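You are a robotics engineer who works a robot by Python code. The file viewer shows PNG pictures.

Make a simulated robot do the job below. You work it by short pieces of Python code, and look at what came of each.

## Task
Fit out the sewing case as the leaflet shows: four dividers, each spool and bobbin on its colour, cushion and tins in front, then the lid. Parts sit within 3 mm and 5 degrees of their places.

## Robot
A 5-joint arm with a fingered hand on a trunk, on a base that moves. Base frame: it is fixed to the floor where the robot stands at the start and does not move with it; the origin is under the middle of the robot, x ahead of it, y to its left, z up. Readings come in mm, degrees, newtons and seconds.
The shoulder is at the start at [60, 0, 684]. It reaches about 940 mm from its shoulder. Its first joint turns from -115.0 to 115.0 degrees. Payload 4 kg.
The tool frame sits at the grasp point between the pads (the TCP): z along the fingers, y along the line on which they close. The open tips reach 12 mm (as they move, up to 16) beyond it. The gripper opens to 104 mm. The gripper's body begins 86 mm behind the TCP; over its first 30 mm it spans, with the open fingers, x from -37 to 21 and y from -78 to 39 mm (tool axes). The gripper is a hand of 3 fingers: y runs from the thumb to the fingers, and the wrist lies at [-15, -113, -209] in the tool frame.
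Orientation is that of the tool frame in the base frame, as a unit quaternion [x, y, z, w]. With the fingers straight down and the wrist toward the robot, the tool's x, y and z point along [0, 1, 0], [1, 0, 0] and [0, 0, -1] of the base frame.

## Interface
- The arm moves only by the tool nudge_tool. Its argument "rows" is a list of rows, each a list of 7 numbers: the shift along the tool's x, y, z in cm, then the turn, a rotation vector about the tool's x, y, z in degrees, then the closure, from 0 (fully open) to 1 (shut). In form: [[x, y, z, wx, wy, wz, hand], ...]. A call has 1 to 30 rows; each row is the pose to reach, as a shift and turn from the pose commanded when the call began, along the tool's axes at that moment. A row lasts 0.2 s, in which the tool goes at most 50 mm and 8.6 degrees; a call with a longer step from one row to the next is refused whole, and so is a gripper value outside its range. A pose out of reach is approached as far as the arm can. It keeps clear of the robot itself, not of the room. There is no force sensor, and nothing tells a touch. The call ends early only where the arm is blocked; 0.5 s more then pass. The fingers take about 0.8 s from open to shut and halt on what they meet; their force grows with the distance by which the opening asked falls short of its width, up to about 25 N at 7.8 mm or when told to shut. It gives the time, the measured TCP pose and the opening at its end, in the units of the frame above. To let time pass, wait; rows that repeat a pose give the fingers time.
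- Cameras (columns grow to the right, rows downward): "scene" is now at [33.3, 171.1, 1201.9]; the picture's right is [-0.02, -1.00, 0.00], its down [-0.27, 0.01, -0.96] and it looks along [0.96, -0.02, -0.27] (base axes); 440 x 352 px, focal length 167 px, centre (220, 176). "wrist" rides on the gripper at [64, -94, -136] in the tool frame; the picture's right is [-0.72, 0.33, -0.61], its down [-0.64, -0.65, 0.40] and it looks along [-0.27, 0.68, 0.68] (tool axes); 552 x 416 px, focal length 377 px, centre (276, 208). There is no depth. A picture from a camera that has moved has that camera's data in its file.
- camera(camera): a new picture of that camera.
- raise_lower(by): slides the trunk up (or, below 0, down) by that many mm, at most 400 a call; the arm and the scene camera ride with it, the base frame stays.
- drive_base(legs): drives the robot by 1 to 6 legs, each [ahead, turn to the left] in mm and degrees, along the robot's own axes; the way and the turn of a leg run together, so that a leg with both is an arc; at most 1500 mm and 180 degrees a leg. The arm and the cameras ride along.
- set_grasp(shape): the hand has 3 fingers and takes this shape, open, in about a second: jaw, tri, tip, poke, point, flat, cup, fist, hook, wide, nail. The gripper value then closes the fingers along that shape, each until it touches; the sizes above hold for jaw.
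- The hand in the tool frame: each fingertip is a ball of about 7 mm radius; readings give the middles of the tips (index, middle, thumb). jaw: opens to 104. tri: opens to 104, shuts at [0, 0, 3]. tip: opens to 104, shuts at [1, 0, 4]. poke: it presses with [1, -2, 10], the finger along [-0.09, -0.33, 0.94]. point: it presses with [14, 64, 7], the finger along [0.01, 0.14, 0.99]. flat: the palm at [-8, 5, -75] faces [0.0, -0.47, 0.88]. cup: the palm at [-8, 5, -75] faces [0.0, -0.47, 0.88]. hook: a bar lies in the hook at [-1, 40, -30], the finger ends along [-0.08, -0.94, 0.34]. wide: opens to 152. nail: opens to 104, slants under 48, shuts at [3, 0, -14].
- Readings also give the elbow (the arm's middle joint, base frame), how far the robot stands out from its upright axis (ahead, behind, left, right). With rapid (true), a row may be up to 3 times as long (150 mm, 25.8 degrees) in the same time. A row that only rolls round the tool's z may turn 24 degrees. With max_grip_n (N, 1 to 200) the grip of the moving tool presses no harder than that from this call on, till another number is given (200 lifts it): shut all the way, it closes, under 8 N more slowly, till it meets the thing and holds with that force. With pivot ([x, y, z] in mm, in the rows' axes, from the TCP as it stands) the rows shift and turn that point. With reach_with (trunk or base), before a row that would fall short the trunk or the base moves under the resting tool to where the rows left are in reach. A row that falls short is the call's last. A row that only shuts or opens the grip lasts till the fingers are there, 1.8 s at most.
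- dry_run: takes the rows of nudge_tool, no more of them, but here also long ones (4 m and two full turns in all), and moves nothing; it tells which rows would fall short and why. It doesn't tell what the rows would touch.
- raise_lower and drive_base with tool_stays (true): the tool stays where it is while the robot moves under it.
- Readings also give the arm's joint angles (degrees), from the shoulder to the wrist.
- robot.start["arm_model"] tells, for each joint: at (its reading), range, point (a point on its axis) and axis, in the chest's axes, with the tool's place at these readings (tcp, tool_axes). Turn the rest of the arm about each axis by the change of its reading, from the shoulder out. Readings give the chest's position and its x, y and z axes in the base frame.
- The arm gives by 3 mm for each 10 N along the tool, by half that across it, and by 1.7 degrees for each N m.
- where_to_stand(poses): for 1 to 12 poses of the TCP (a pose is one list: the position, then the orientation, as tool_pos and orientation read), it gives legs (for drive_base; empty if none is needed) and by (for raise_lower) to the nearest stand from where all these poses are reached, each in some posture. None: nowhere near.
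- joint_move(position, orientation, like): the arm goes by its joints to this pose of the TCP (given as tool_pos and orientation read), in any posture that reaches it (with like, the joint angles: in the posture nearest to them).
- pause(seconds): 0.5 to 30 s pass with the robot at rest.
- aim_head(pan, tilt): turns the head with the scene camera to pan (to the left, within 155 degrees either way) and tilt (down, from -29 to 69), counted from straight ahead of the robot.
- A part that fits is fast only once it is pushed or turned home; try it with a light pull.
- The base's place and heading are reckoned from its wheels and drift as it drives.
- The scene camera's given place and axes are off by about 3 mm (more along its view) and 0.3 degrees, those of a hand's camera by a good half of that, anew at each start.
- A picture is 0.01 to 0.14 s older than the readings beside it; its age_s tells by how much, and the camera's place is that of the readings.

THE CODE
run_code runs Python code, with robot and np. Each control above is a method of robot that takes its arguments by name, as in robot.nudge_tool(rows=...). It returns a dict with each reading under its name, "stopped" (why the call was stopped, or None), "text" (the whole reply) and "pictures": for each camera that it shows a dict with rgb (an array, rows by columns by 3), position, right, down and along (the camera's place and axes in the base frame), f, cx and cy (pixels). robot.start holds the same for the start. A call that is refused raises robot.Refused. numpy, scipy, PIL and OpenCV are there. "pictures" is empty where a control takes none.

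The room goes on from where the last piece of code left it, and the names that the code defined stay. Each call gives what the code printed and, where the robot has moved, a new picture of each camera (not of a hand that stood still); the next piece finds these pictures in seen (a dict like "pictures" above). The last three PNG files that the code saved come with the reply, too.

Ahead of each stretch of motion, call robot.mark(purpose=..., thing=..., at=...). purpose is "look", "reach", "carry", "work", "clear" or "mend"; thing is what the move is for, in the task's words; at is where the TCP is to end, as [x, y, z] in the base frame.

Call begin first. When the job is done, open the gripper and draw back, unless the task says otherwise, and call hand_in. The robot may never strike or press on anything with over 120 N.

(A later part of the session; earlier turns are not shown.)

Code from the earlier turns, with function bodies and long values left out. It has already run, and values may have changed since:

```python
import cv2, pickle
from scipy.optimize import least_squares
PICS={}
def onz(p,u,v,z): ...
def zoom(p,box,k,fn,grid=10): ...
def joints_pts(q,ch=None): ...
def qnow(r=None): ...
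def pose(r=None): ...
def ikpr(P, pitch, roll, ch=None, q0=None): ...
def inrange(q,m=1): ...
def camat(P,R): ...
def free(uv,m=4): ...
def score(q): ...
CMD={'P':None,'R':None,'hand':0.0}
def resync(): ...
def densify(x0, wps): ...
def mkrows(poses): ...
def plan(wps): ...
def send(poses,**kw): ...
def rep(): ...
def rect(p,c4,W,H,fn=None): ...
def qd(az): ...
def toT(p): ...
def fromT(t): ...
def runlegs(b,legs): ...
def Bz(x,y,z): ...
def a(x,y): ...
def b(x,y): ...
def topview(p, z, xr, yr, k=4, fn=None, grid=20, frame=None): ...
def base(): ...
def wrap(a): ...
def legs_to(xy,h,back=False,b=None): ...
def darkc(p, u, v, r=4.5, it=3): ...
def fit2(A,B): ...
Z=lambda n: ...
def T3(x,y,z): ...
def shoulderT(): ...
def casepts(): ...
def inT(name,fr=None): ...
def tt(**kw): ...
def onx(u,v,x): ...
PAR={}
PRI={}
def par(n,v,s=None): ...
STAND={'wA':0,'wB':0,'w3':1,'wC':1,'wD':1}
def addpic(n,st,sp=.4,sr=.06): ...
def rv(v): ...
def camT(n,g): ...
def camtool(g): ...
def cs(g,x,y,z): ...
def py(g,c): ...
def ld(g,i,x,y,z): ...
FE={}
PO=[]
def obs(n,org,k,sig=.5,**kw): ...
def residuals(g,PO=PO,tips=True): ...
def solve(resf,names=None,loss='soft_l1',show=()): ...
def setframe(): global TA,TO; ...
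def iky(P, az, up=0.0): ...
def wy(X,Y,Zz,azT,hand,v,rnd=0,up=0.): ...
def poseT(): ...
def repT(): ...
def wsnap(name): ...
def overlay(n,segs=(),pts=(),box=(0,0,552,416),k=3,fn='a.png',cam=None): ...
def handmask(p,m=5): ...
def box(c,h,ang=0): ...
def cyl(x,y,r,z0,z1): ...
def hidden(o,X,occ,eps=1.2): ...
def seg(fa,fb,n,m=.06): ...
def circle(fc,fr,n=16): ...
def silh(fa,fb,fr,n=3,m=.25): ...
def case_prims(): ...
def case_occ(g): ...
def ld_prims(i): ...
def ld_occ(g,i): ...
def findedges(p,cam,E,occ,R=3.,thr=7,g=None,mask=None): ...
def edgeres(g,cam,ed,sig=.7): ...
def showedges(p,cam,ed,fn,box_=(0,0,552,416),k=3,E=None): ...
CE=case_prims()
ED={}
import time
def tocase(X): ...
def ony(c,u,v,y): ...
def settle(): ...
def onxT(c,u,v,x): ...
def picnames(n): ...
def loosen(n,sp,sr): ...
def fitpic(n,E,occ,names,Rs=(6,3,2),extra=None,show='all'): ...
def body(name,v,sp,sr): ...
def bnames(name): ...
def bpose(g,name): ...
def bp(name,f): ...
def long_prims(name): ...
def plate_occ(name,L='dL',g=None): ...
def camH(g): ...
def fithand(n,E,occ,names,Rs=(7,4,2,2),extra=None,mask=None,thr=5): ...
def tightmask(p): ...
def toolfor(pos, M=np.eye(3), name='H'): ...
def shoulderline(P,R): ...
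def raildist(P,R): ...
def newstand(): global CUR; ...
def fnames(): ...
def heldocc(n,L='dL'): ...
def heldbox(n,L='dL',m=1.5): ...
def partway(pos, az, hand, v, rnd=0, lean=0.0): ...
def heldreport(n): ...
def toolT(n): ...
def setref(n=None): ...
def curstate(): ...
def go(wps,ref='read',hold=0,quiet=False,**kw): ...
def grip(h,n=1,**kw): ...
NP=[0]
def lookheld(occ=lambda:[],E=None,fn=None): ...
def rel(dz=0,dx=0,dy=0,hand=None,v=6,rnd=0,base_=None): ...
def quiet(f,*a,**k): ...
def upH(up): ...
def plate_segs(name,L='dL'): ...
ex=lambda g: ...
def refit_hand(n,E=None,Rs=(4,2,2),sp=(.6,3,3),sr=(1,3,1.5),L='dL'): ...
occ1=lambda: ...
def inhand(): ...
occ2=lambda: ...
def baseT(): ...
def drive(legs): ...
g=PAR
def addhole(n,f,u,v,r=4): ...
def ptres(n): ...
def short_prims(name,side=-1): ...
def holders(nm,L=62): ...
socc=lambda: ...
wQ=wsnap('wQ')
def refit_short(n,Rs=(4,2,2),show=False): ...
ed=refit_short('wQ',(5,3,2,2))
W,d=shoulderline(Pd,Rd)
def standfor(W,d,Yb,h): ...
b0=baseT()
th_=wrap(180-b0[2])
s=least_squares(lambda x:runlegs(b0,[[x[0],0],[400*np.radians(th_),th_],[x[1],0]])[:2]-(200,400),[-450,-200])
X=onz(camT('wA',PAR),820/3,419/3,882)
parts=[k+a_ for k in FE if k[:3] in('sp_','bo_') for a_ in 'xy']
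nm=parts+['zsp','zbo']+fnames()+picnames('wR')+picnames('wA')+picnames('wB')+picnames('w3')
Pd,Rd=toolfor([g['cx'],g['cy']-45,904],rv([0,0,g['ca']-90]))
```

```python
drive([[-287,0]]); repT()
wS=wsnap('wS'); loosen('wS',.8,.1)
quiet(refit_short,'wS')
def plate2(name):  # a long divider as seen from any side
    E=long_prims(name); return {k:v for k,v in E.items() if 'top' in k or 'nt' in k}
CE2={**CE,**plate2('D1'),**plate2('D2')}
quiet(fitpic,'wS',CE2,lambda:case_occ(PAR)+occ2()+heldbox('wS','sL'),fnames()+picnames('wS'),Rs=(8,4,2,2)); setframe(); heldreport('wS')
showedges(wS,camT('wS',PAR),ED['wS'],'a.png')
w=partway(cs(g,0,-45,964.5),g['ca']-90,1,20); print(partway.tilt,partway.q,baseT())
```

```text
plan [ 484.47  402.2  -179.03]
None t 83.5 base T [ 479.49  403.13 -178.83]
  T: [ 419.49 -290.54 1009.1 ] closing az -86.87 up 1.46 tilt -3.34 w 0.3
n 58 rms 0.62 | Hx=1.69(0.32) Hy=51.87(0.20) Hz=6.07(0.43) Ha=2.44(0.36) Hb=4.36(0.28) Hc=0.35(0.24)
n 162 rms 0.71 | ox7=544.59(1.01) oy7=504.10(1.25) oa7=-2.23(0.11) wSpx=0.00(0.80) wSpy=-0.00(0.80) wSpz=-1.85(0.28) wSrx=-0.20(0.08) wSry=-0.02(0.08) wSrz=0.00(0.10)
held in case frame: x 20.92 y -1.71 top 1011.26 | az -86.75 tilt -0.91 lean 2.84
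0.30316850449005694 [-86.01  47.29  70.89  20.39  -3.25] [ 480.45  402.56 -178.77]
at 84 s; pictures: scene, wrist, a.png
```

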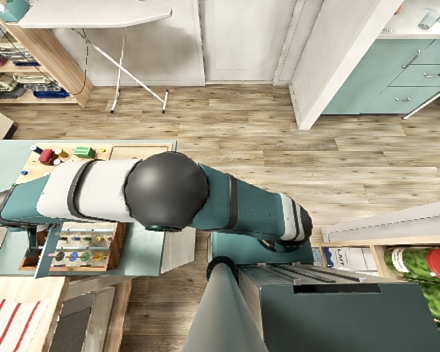

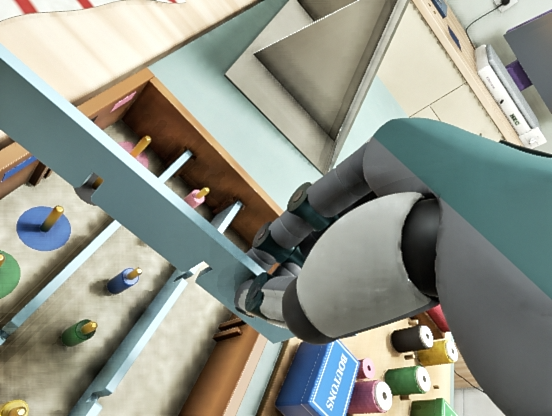

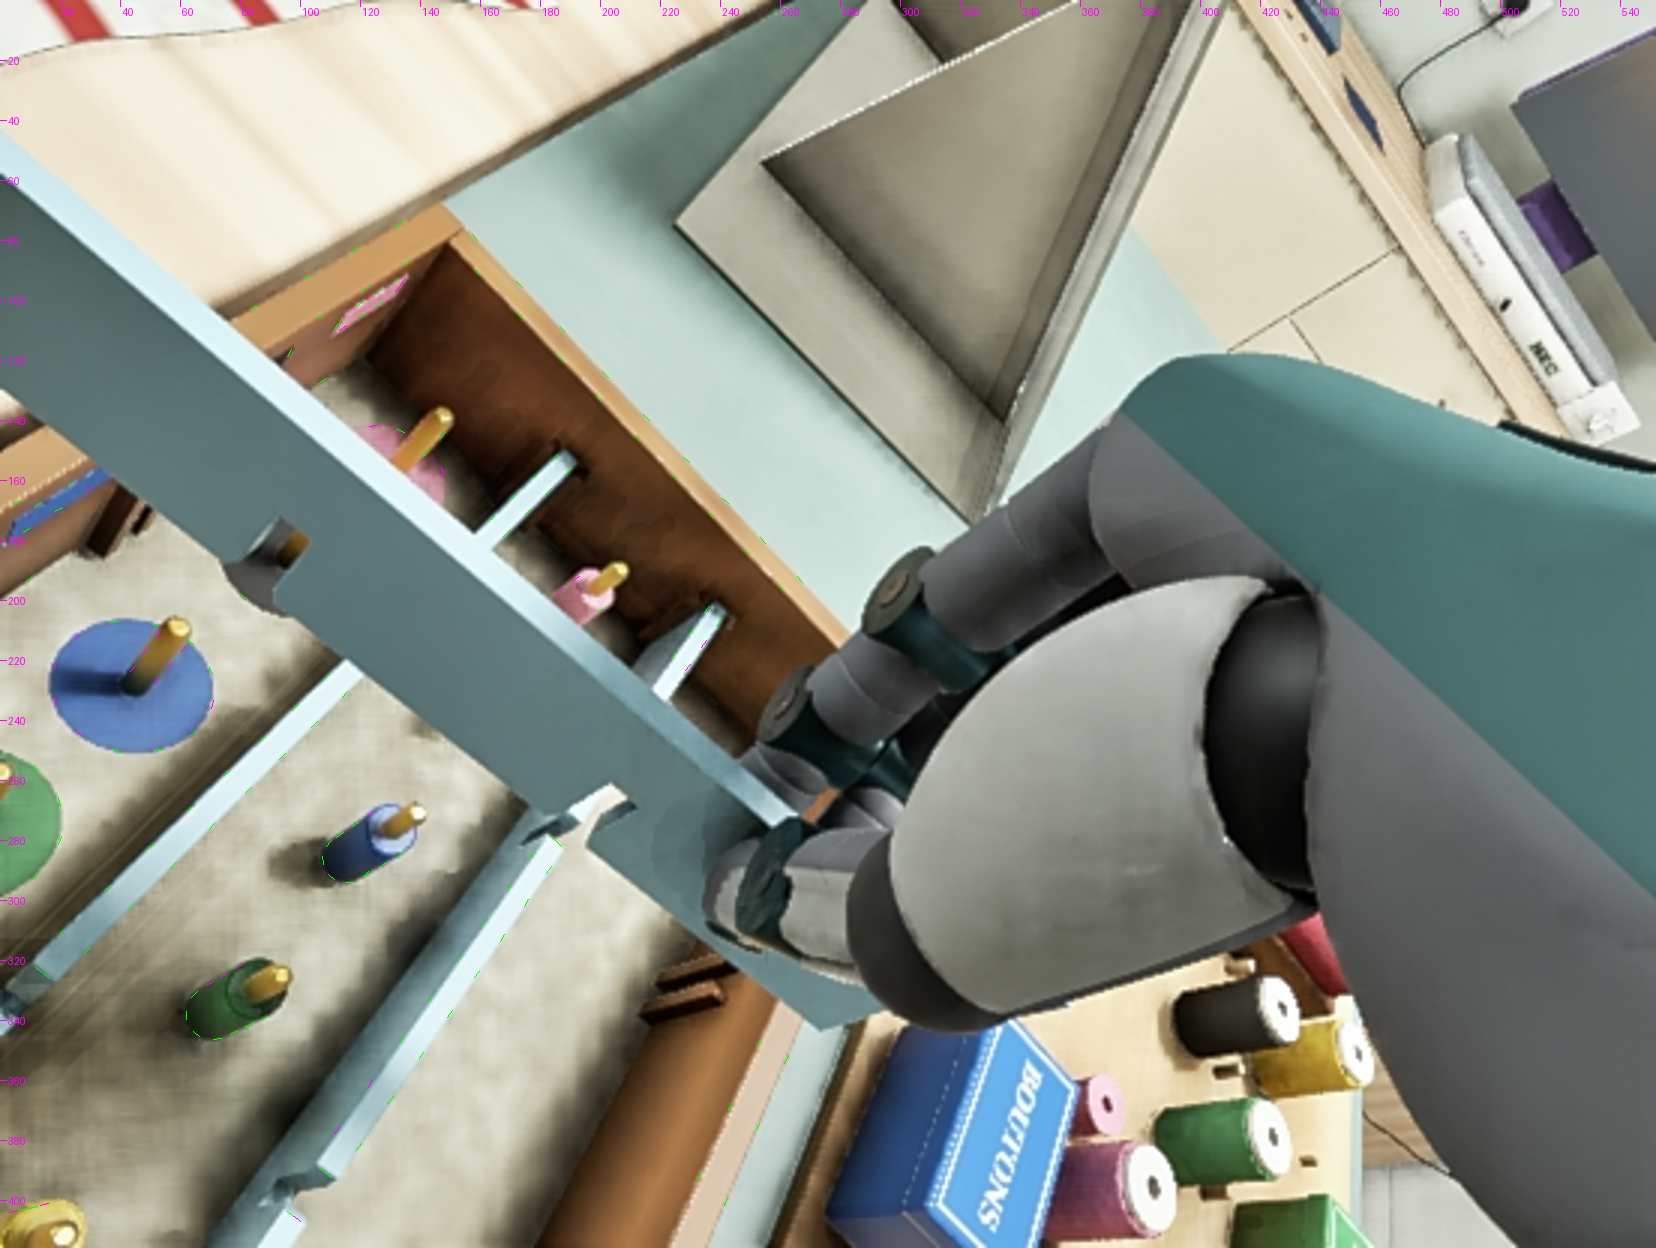

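```python
t0=time.time()
def fastsolve(pics,glob,extra_pts=True,it=3,show=()):
    # Gauss-Newton with per-picture blocks
    loc={n:picnames(n) for n in pics}; fr=sorted({f'o{k}{STAND[n]}' for n in pics for k in 'xya' if STAND[n]>0})
    names=list(glob)+fr+[k for n in pics for k in loc[n]]; ix={k:i for i,k in enumerate(names)}
    def blk(n):
        L=[o for o in PO if o[0]==n] if extra_pts else []
        return lambda g:np.r_[edgeres(g,camT(n,g),ED.get(n,[])),residuals(g,L,False) if L else []]
    for _ in range(it):
        A_=np.diag([1/PRI[k][1]**2 for k in names]); b_=np.array([(PRI[k][0]-PAR[k])/PRI[k][1]**2 for k in names]); rms={}
        for n in pics:
            f=blk(n); r0=f(PAR); w=1/np.sqrt(1+r0*r0/2); rms[n]=round(float(np.sqrt(np.mean(r0**2))),2)
            ks=list(glob)+[k for k in fr if k[2:]==str(STAND[n])]+loc[n]; J=np.zeros((len(r0),len(ks)))
            for j,k in enumerate(ks):
                g2=dict(PAR); g2[k]+=1e-3; J[:,j]=(f(g2)-r0)/1e-3
            I=[ix[k] for k in ks]; A_[np.ix_(I,I)]+=J.T@(J*w[:,None]); b_[I]-=J.T@(w*r0)
        if 'dcx' in glob:
            f=lambda g:residuals(g,[],True); r0=f(PAR); ks=['dcx','dcy','dcz','drx','dry','drz']; J=np.array([(f({**PAR,k:PAR[k]+1e-3})-r0)/1e-3 for k in ks]).T; I=[ix[k] for k in ks]; A_[np.ix_(I,I)]+=J.T@J; b_[I]-=J.T@r0
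        d=np.linalg.solve(A_,b_)
        for k,v in zip(names,d): PAR[k]+=float(v)
    sd=np.sqrt(np.diag(np.linalg.inv(A_))); print(rms); print(' '.join(f'{k}={PAR[k]:.2f}({sd[ix[k]]:.2f})' for k in names if k in glob or k in show))
GL=['dcx','dcy','dcz','drx','dry','drz','cx','cy','ca','a','b','tw','zf','zt','z0','y1','y2','y3','xs','xb','hs','hb','hsh','zl','rd','rp','rs','lw','lhh','l1x','l2x','ly','la','lh','lz','ztr','zsp','zbo']+parts+['D1x','D1y','D1z','D2x','D2y','D2z','S1x','S1y','S1z','S2x','S2y','S2z']
for k in ('D1','D2'):
    for a_ in 'abc': PAR[k+a_]=0.
pics=['wA','wB','w3','wC','wD','wE','wH','wI','p2','p4','wJ','wM','p5','wN','wO','wP','wR','wS']
for n in pics: loosen(n,.8,.08)
fastsolve(pics,GL,show=[n+'pz' for n in pics]+fnames()); print(time.time()-t0)
setframe()
```

```text
{'wA': 0.27, 'wB': 0.6, 'w3': 0.22, 'wC': 0.41, 'wD': 0.44, 'wE': 0.4, 'wH': 0.33, 'wI': 0.36, 'p2': 0.41, 'p4': 0.63, 'wJ': 0.47, 'wM': 0.47, 'p5': 0.4, 'wN': 0.36, 'wO': 0.48, 'wP': 0.34, 'wR': 0.36, 'wS': 0.55}
dcx=-1.01(0.43) dcy=0.25(0.43) dcz=1.96(0.65) drx=0.15(0.06) dry=-0.07(0.05) drz=0.03(0.05) cx=453.34(0.63) cy=-289.30(0.60) ca=0.01(0.05) a=90.08(0.12) b=134.96(0.15) tw=8.56(0.05) zf=870.43(0.55) zt=925.46(0.52) z0=863.40(0.70) y1=20.94(0.04) y2=69.88(0.09) y3=111.75(0.13) xs=59.67(0.11) xb=-0.05(0.08) hs=903.09(0.59) hb=908.60(0.59) hsh=896.03(0.60) zl=913.24(0.53) rd=15.65(0.05) rp=2.82(0.04) rs=5.76(0.03) lw=12.06(0.05) lhh=5.20(0.05) l1x=250.19(0.61) l2x=284.27(0.63) ly=-159.47(0.64) la=0.04(0.07) lh=134.41(0.21) lz=902.31(0.62) ztr=868.71(0.66) zsp=912.79(0.97) zbo=880.79(1.03) sp_redx=207.86(0.61) sp_redy=-495.58(0.61) sp_blackx=146.09(0.57) sp_blacky=-479.51(0.60) sp_greenx=146.67(0.58) sp_greeny=-425.26(0.59) sp_yellowx=91.82(0.59) sp_yellowy=-496.85(0.61) sp_bluex=73.93(0.64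) sp_bluey=-615.97(0.78) bo_pinkx=197.37(0.61) bo_pinky=-409.41(0.59) bo_greenx=240.87(0.69) bo_greeny=-656.48(0.88) bo_bluex=181.34(0.65) bo_bluey=-643.81(0.85) sp_pinkx=206.52(0.67) sp_pinky=-371.44(0.63) bo_redx=142.78(0.64) bo_redy=-374.00(0.65) bo_yellowx=63.65(0.64) bo_yellowy=-328.14(0.66) bo_blackx=278.55(0.88) bo_blacky=-636.99(1.06) D1x=483.70(0.64) D1y=-288.72(0.62) D1z=903.81(0.54) D2x=423.08(0.62) D2y=-289.42(0.61) D2z=903.94(0.54) S1x=249.75(0.58) S1y=-499.06(0.58) S1z=903.07(0.47) S2x=283.83(0.59) S2y=-499.08(0.58) S2z=902.85(0.48) oa7=-2.23(0.11) ox7=544.53(1.29) oy7=504.64(1.50) wApz=-0.17(0.52) wBpz=-0.19(0.47) w3pz=0.24(0.56) wCpz=-0.51(0.38) wDpz=1.13(0.38) wEpz=-0.29(0.40) wHpz=0.13(0.43) wIpz=0.03(0.31) p2pz=-0.02(0.31) p4pz=-0.11(0.31) wJpz=-0.64(0.33) wMpz=0.60(0.33) p5pz=-0.54(0.33) wNpz=0.98(0.44) wOpz=0.29(0.38) wPpz=-0.39(0.41) wRpz=0.21(0.57) wSpz=-1.04(0.35)
8.419456958770752
at 84 s; pictures: none, as the robot has not moved
```

```python
CE2={**CE,**plate2('D1'),**plate2('D2')}
def lookshort(occ=lambda:[],fn=None,Rs=(4,2,2)):
    NP[0]+=1; n=f'p{NP[0]}'; wsnap(n); loosen(n,1.0,.1)
    quiet(refit_short,n); quiet(fitpic,n,CE2,lambda:case_occ(PAR)+occ2()+heldbox(n,'sL')+occ(),picnames(n),Rs=Rs); heldreport(n)
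    if fn: showedges(PICS[n],camT(n,PAR),ED[n],fn)
    return n
quiet(refit_short,'wS')
w=partway(cs(g,0,-45,965.5),g['ca']-90,1,22); print(partway.tilt)
go([w],ref='wS',hold=1)
n=lookshort(fn='a.png')
```

```text
n 58 rms 0.62 | Hx=1.71(0.32) Hy=51.85(0.20) Hz=5.93(0.43) Ha=2.47(0.36) Hb=4.31(0.28) Hc=0.31(0.24)
0.3357808457087161
t 84.9 P [930.3 157.8 961.6] err [-2.33  1.19  0.22] rot err [ 0.03  0.08 -0.22] w 0.3 q [-85.9  47.   71.1  20.5  -3.3] chest [1044.6, 887.1, 1092.6] base [1040.0, 887.7, 179.0]
n 59 rms 0.71 | Hx=2.76(0.32) Hy=52.50(0.20) Hz=5.54(0.42) Ha=2.21(0.36) Hb=3.56(0.27) Hc=-0.97(0.24)
n 108 rms 0.5 | p9px=0.22(0.29) p9py=-0.96(0.28) p9pz=-0.22(0.26) p9rx=-0.07(0.08) p9ry=-0.01(0.07) p9rz=-0.04(0.05)
held in case frame: x 0.22 y -46.59 top 965.64 | az -91.36 tilt 0.02 lean -0.79
at 85 s; pictures: scene, wrist, a.png
```

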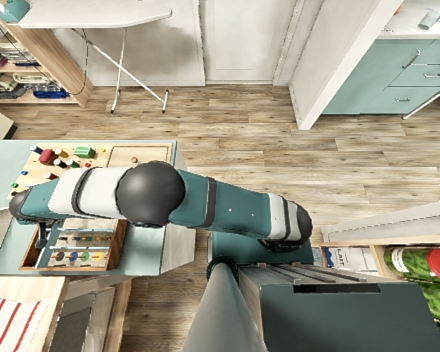

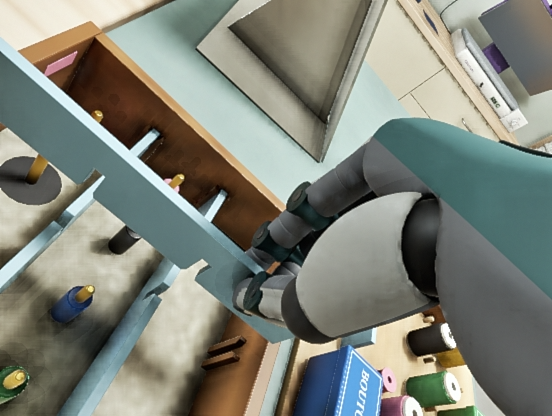

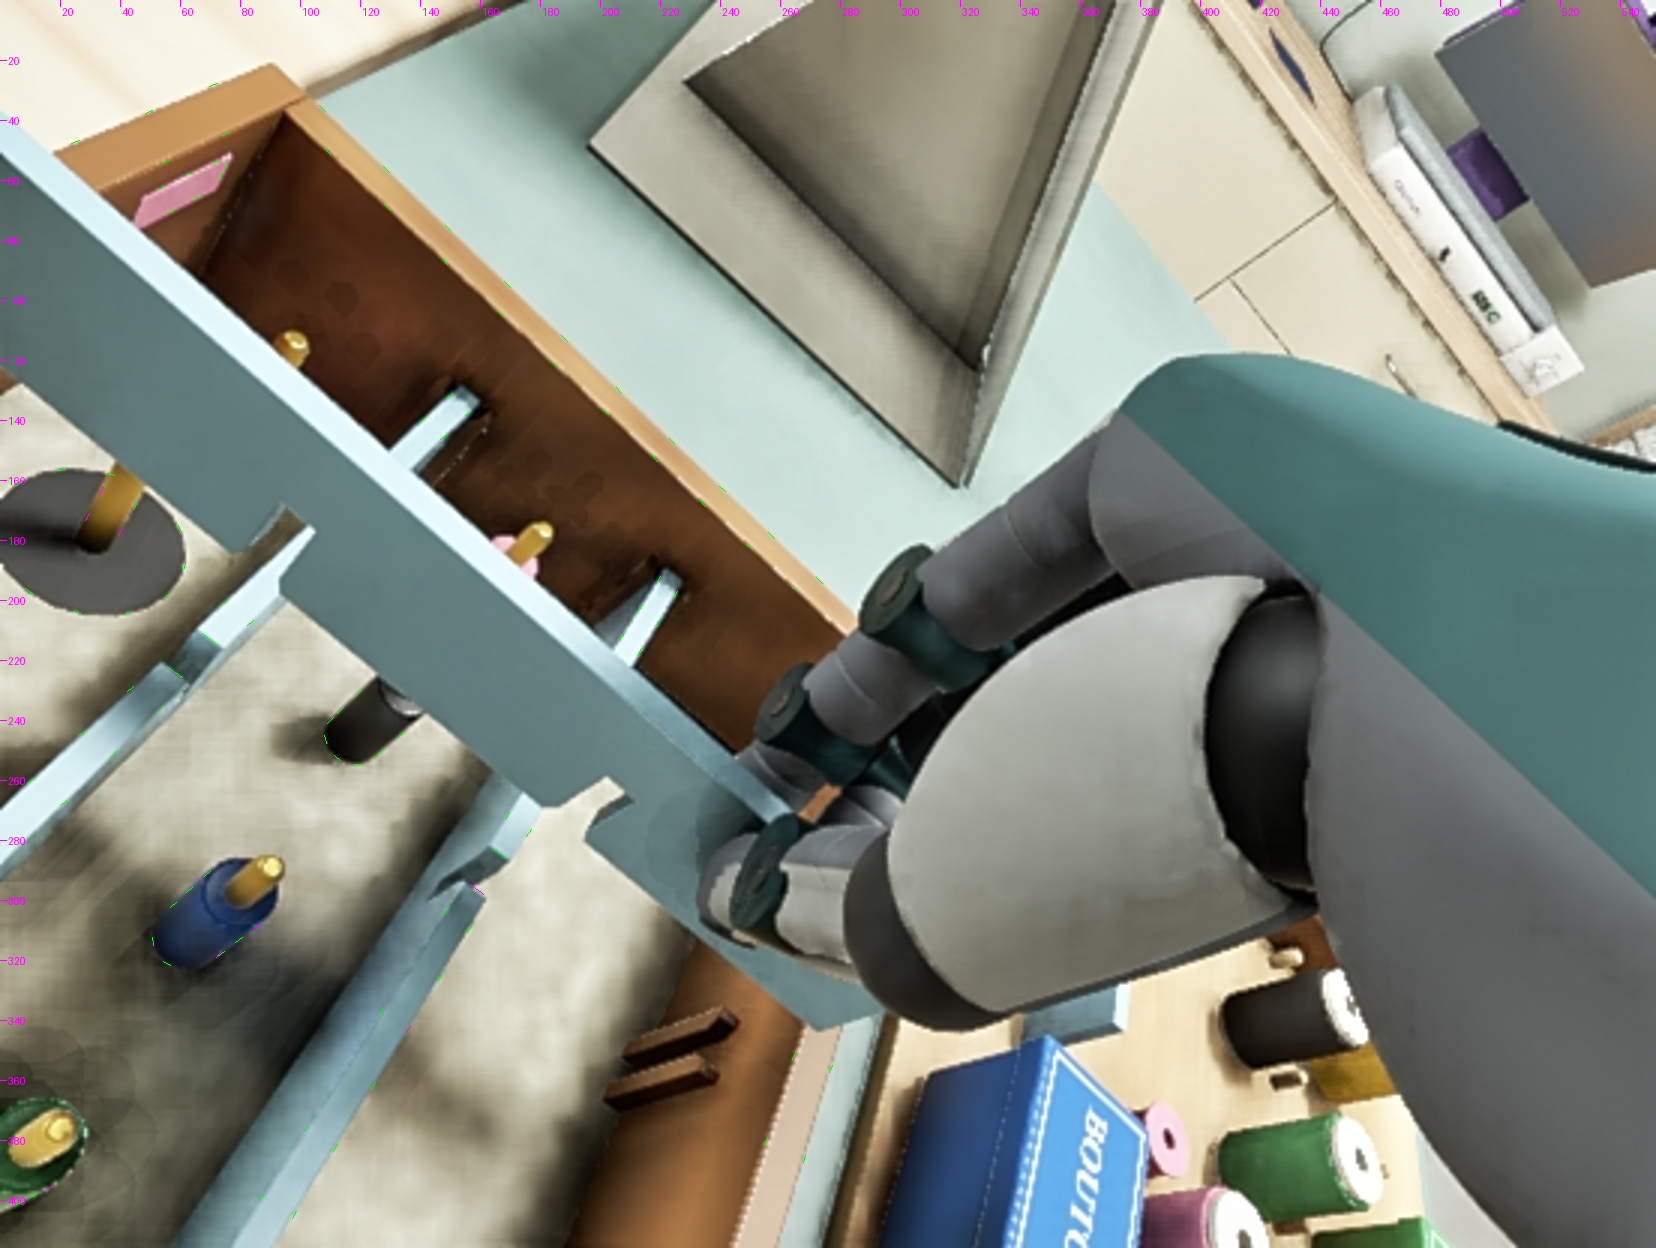

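```python
def gripres(g):
    o,M=bpose(g,'H'); return np.array([(M[:,0]@(np.array([.85,-2,-3.5])-o))/.25])
def refit_short(n,Rs=(4,2,2),show=False):
    body('H',[PAR[k] for k in bnames('H')],(3,3,3),(1,3,1.5))
    M=tightmask(PICS[n]); cv2.fillPoly(M,[np.array([(240,322),(285,334),(297,340),(297,360),(240,360)])],0)
    return fithand(n,short_prims('H'),lambda:plate_occ('H','sL'),bnames('H'),Rs=Rs,mask=M,thr=4,extra=gripres)
ed=quiet(refit_short,n); heldreport(n); showedges(PICS[n],camH(PAR),ed,'b.png')
h0=inhand()
wa=partway(cs(g,0,-44.8,963.5),g['ca']-90.5,1,3,1); w=partway(cs(g,0,-44.8,944),g['ca']-90.5,1,6); print(partway.tilt)
go([wa,w],ref=n,hold=1)
n=lookshort(fn='a.png'); print(inhand()-h0)
```

```text
n 60 rms 0.6 | Hx=3.02(0.31) Hy=52.86(0.20) Hz=5.25(0.41) Ha=1.62(0.38) Hb=3.74(0.27) Hc=-1.38(0.25)
held in case frame: x 0.57 y -46.87 top 965.35 | az -91.79 tilt -0.54 lean -0.62
-1.4814498982674758
t 86.6 P [930.2 160.4 940.6] err [-1.36  3.25 -0.91] rot err [-0.16 -0.25 -0.08] w 0.3 q [-85.9  48.4  72.   18.7  -4.8] chest [1044.6, 886.9, 1092.6] base [1040.1, 887.7, 179.0]
n 63 rms 0.71 | Hx=4.00(0.32) Hy=52.55(0.20) Hz=4.87(0.41) Ha=1.47(0.36) Hb=4.11(0.27) Hc=-2.32(0.25)
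n 124 rms 0.68 | p10px=0.58(0.25) p10py=-0.95(0.26) p10pz=0.25(0.23) p10rx=-0.10(0.07) p10ry=0.04(0.07) p10rz=0.01(0.04)
held in case frame: x 0.19 y -44.45 top 943.11 | az -91.53 tilt -1.50 lean 0.30
[ 0.98 -0.31 -0.38 -0.14  0.36 -0.94]
at 87 s; pictures: scene, wrist, b.png, a.png
```

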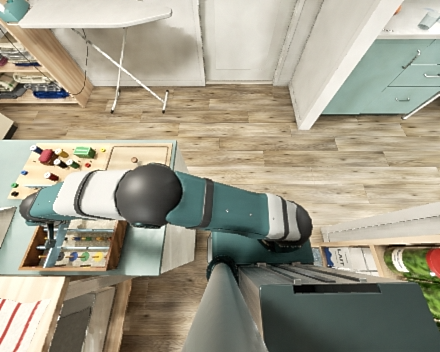

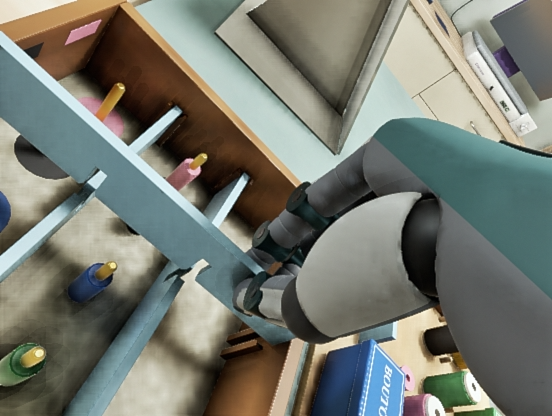

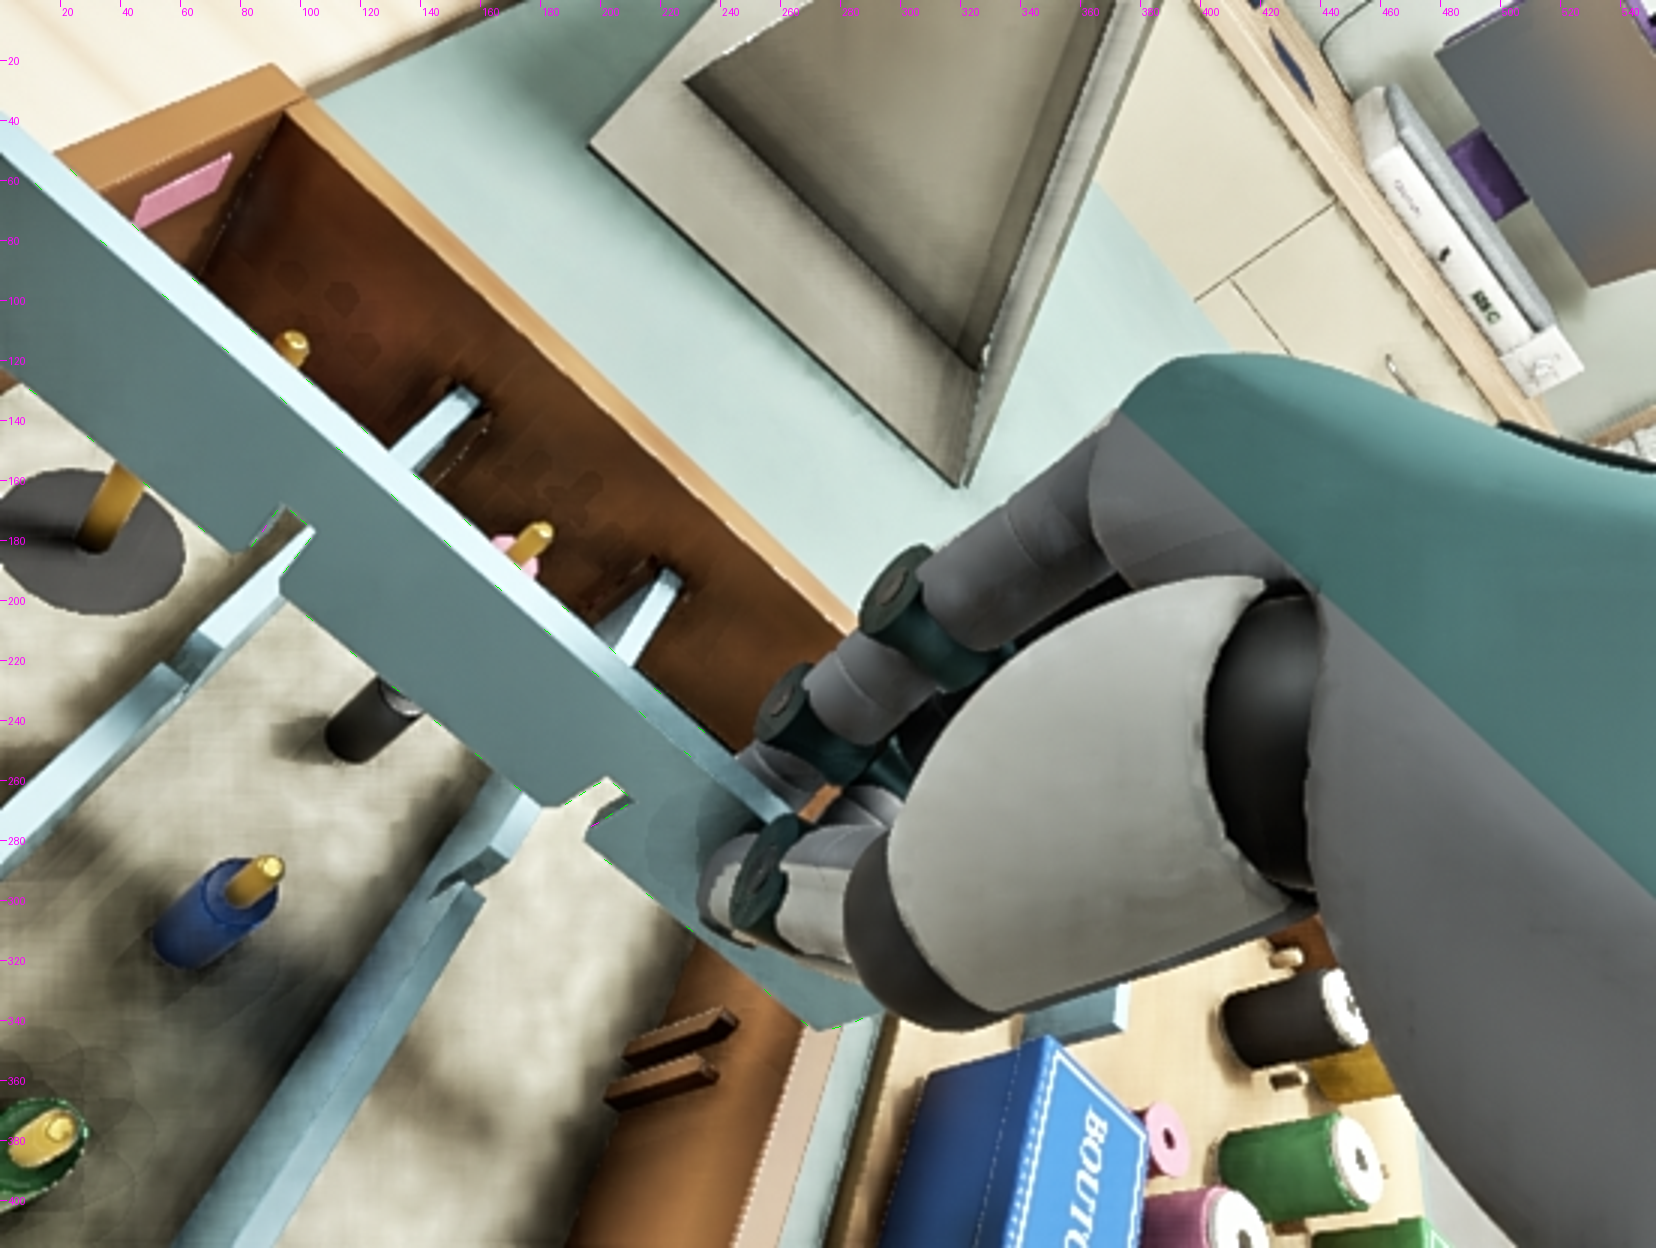

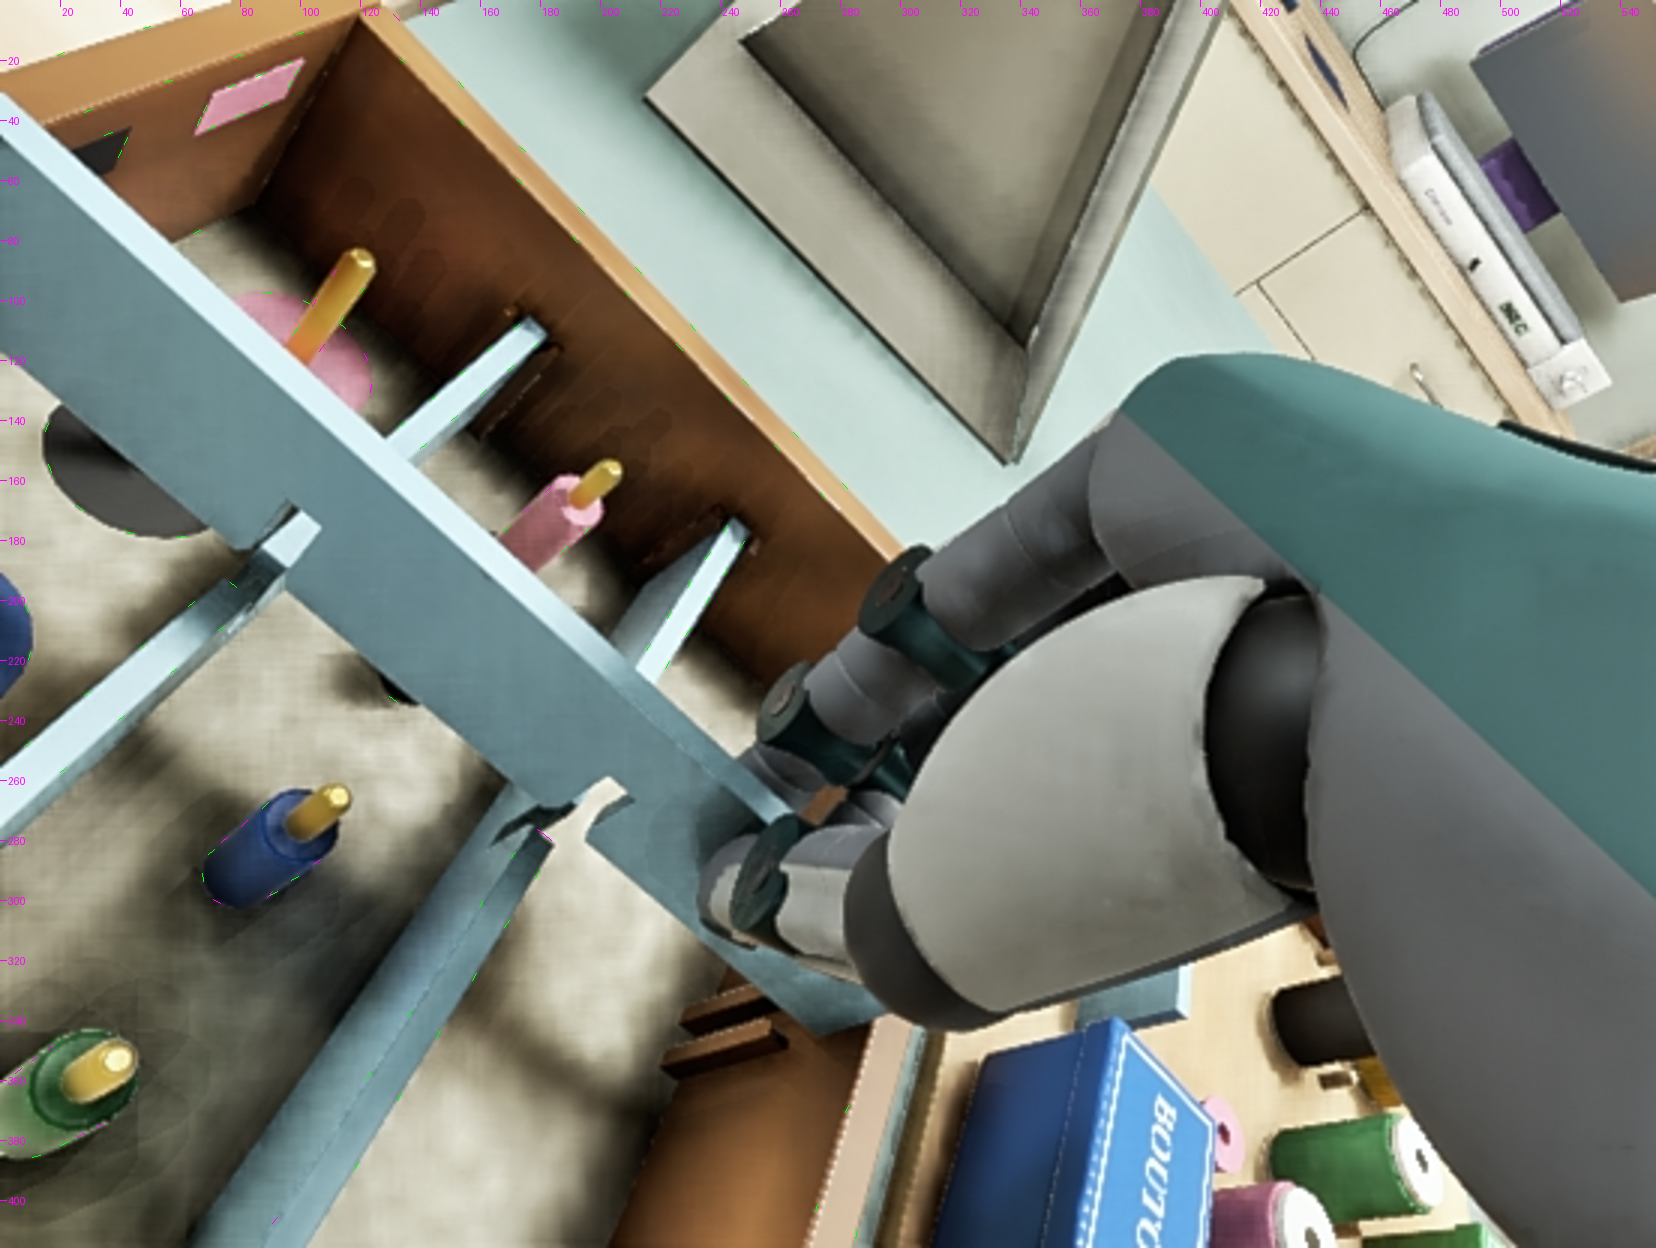

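```python
h0=inhand(); setref(n)
go([rel(-6,dx=.5,dy=-.3,v=3.5,rnd=1),rel(-10.5,dx=.5,dy=-1.7,v=3,rnd=1),rel(-22,dx=.3,dy=-1.8,v=5)],ref='keep',hold=1)
PAR['Hx']=2.8;PAR['Hc']=-1.
n=lookshort(fn='a.png'); print(inhand()-h0)
```

```text
t 88.4 P [930.6 157.2 922. ] err [-1.75  0.47  3.14] rot err [-0.38 -0.06 -0.27] w 0.3 q [-86.   50.4  71.6  16.8  -4.7] chest [1044.4, 887.4, 1092.7] base [1040.1, 887.7, 179.0]
n 35 rms 1.2 | Hx=2.21(0.36) Hy=52.30(0.25) Hz=6.11(0.45) Ha=3.18(0.47) Hb=1.01(0.41) Hc=-1.62(0.27)
n 126 rms 0.68 | p11px=1.06(0.22) p11py=-0.02(0.21) p11pz=-0.36(0.21) p11rx=-0.01(0.07) p11ry=-0.02(0.07) p11rz=-0.08(0.04)
held in case frame: x 0.31 y -45.43 top 926.72 | az -90.79 tilt 0.18 lean -3.14
[-1.79 -0.26  1.24  1.71 -3.1   0.69]
at 88 s; pictures: scene, wrist, a.png
```

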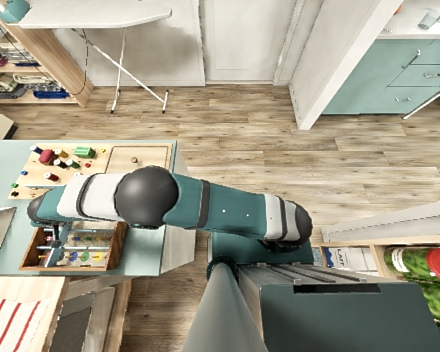

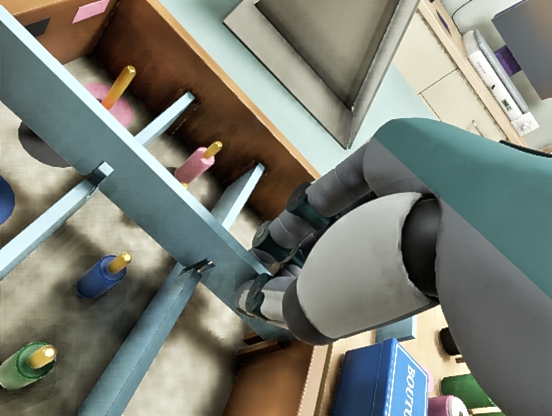

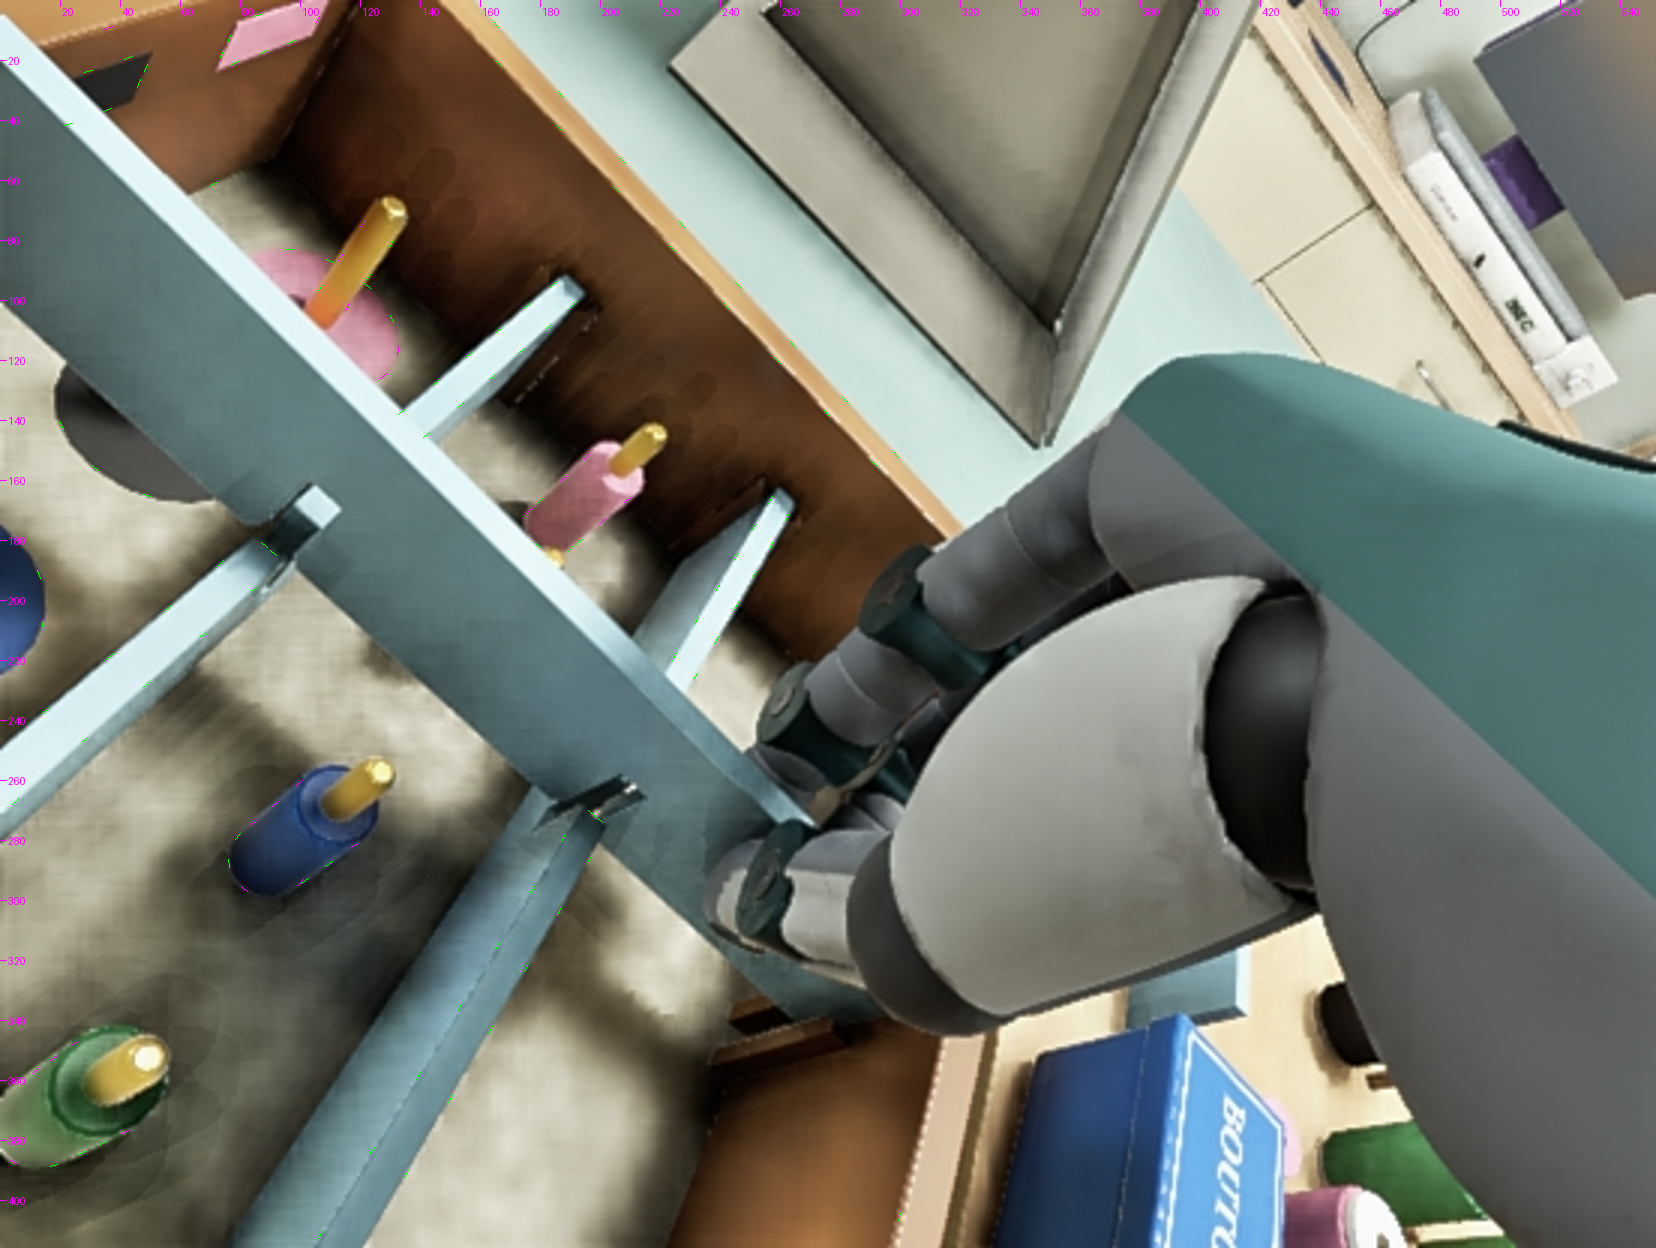

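```python
body('H',[3,51.5,8.5,5,4,-1.],(3,3,3),(2,3,1.5))
ed=refit_short(n,(7,5,3,2)); c,top,Mc=heldreport(n); showedges(PICS[n],camH(PAR),ed,'b.png')
def ends(n):
    o,M=heldocc(n)
    for nm,y in (('far end',89.2),('far notch',30),('near notch',-30),('near end',-89.2)):
        X=o+M@np.array([0,y,-34]); T_=o+M@np.array([0,y,0]); print(nm,'bottom',tocase(X),X[2].round(1),'top',tocase(T_))
ends(n); print(toolT(n)[0],toT(CMD['P']),CMD['P'][2])
zoom(PICS[n],(160,240,320,370),9,'a.png',10);
```

```text
n 59 rms 4.75 | 
n 57 rms 3.19 | 
n 62 rms 0.82 | 
n 61 rms 0.7 | Hx=3.45(0.33) Hy=50.80(0.19) Hz=10.16(0.39) Ha=5.77(0.35) Hb=3.94(0.29) Hc=-1.88(0.25)
held in case frame: x -0.95 y -46.40 top 930.92 | az -91.03 tilt 2.79 lean -0.22
far end bottom [ 89.79 -48.12] 901.3 top [ 88.14 -47.97]
far notch bottom [ 30.66 -47.08] 898.4 top [ 29.01 -46.93]
near notch bottom [-29.26 -46.03] 895.5 top [-30.92 -45.87]
near end bottom [-88.39 -44.99] 892.6 top [-90.04 -44.83]
[ 401.08 -333.58  923.32] [ 401.04 -332.58] 918.8589318582193
at 88 s; pictures: b.png, a.png
```

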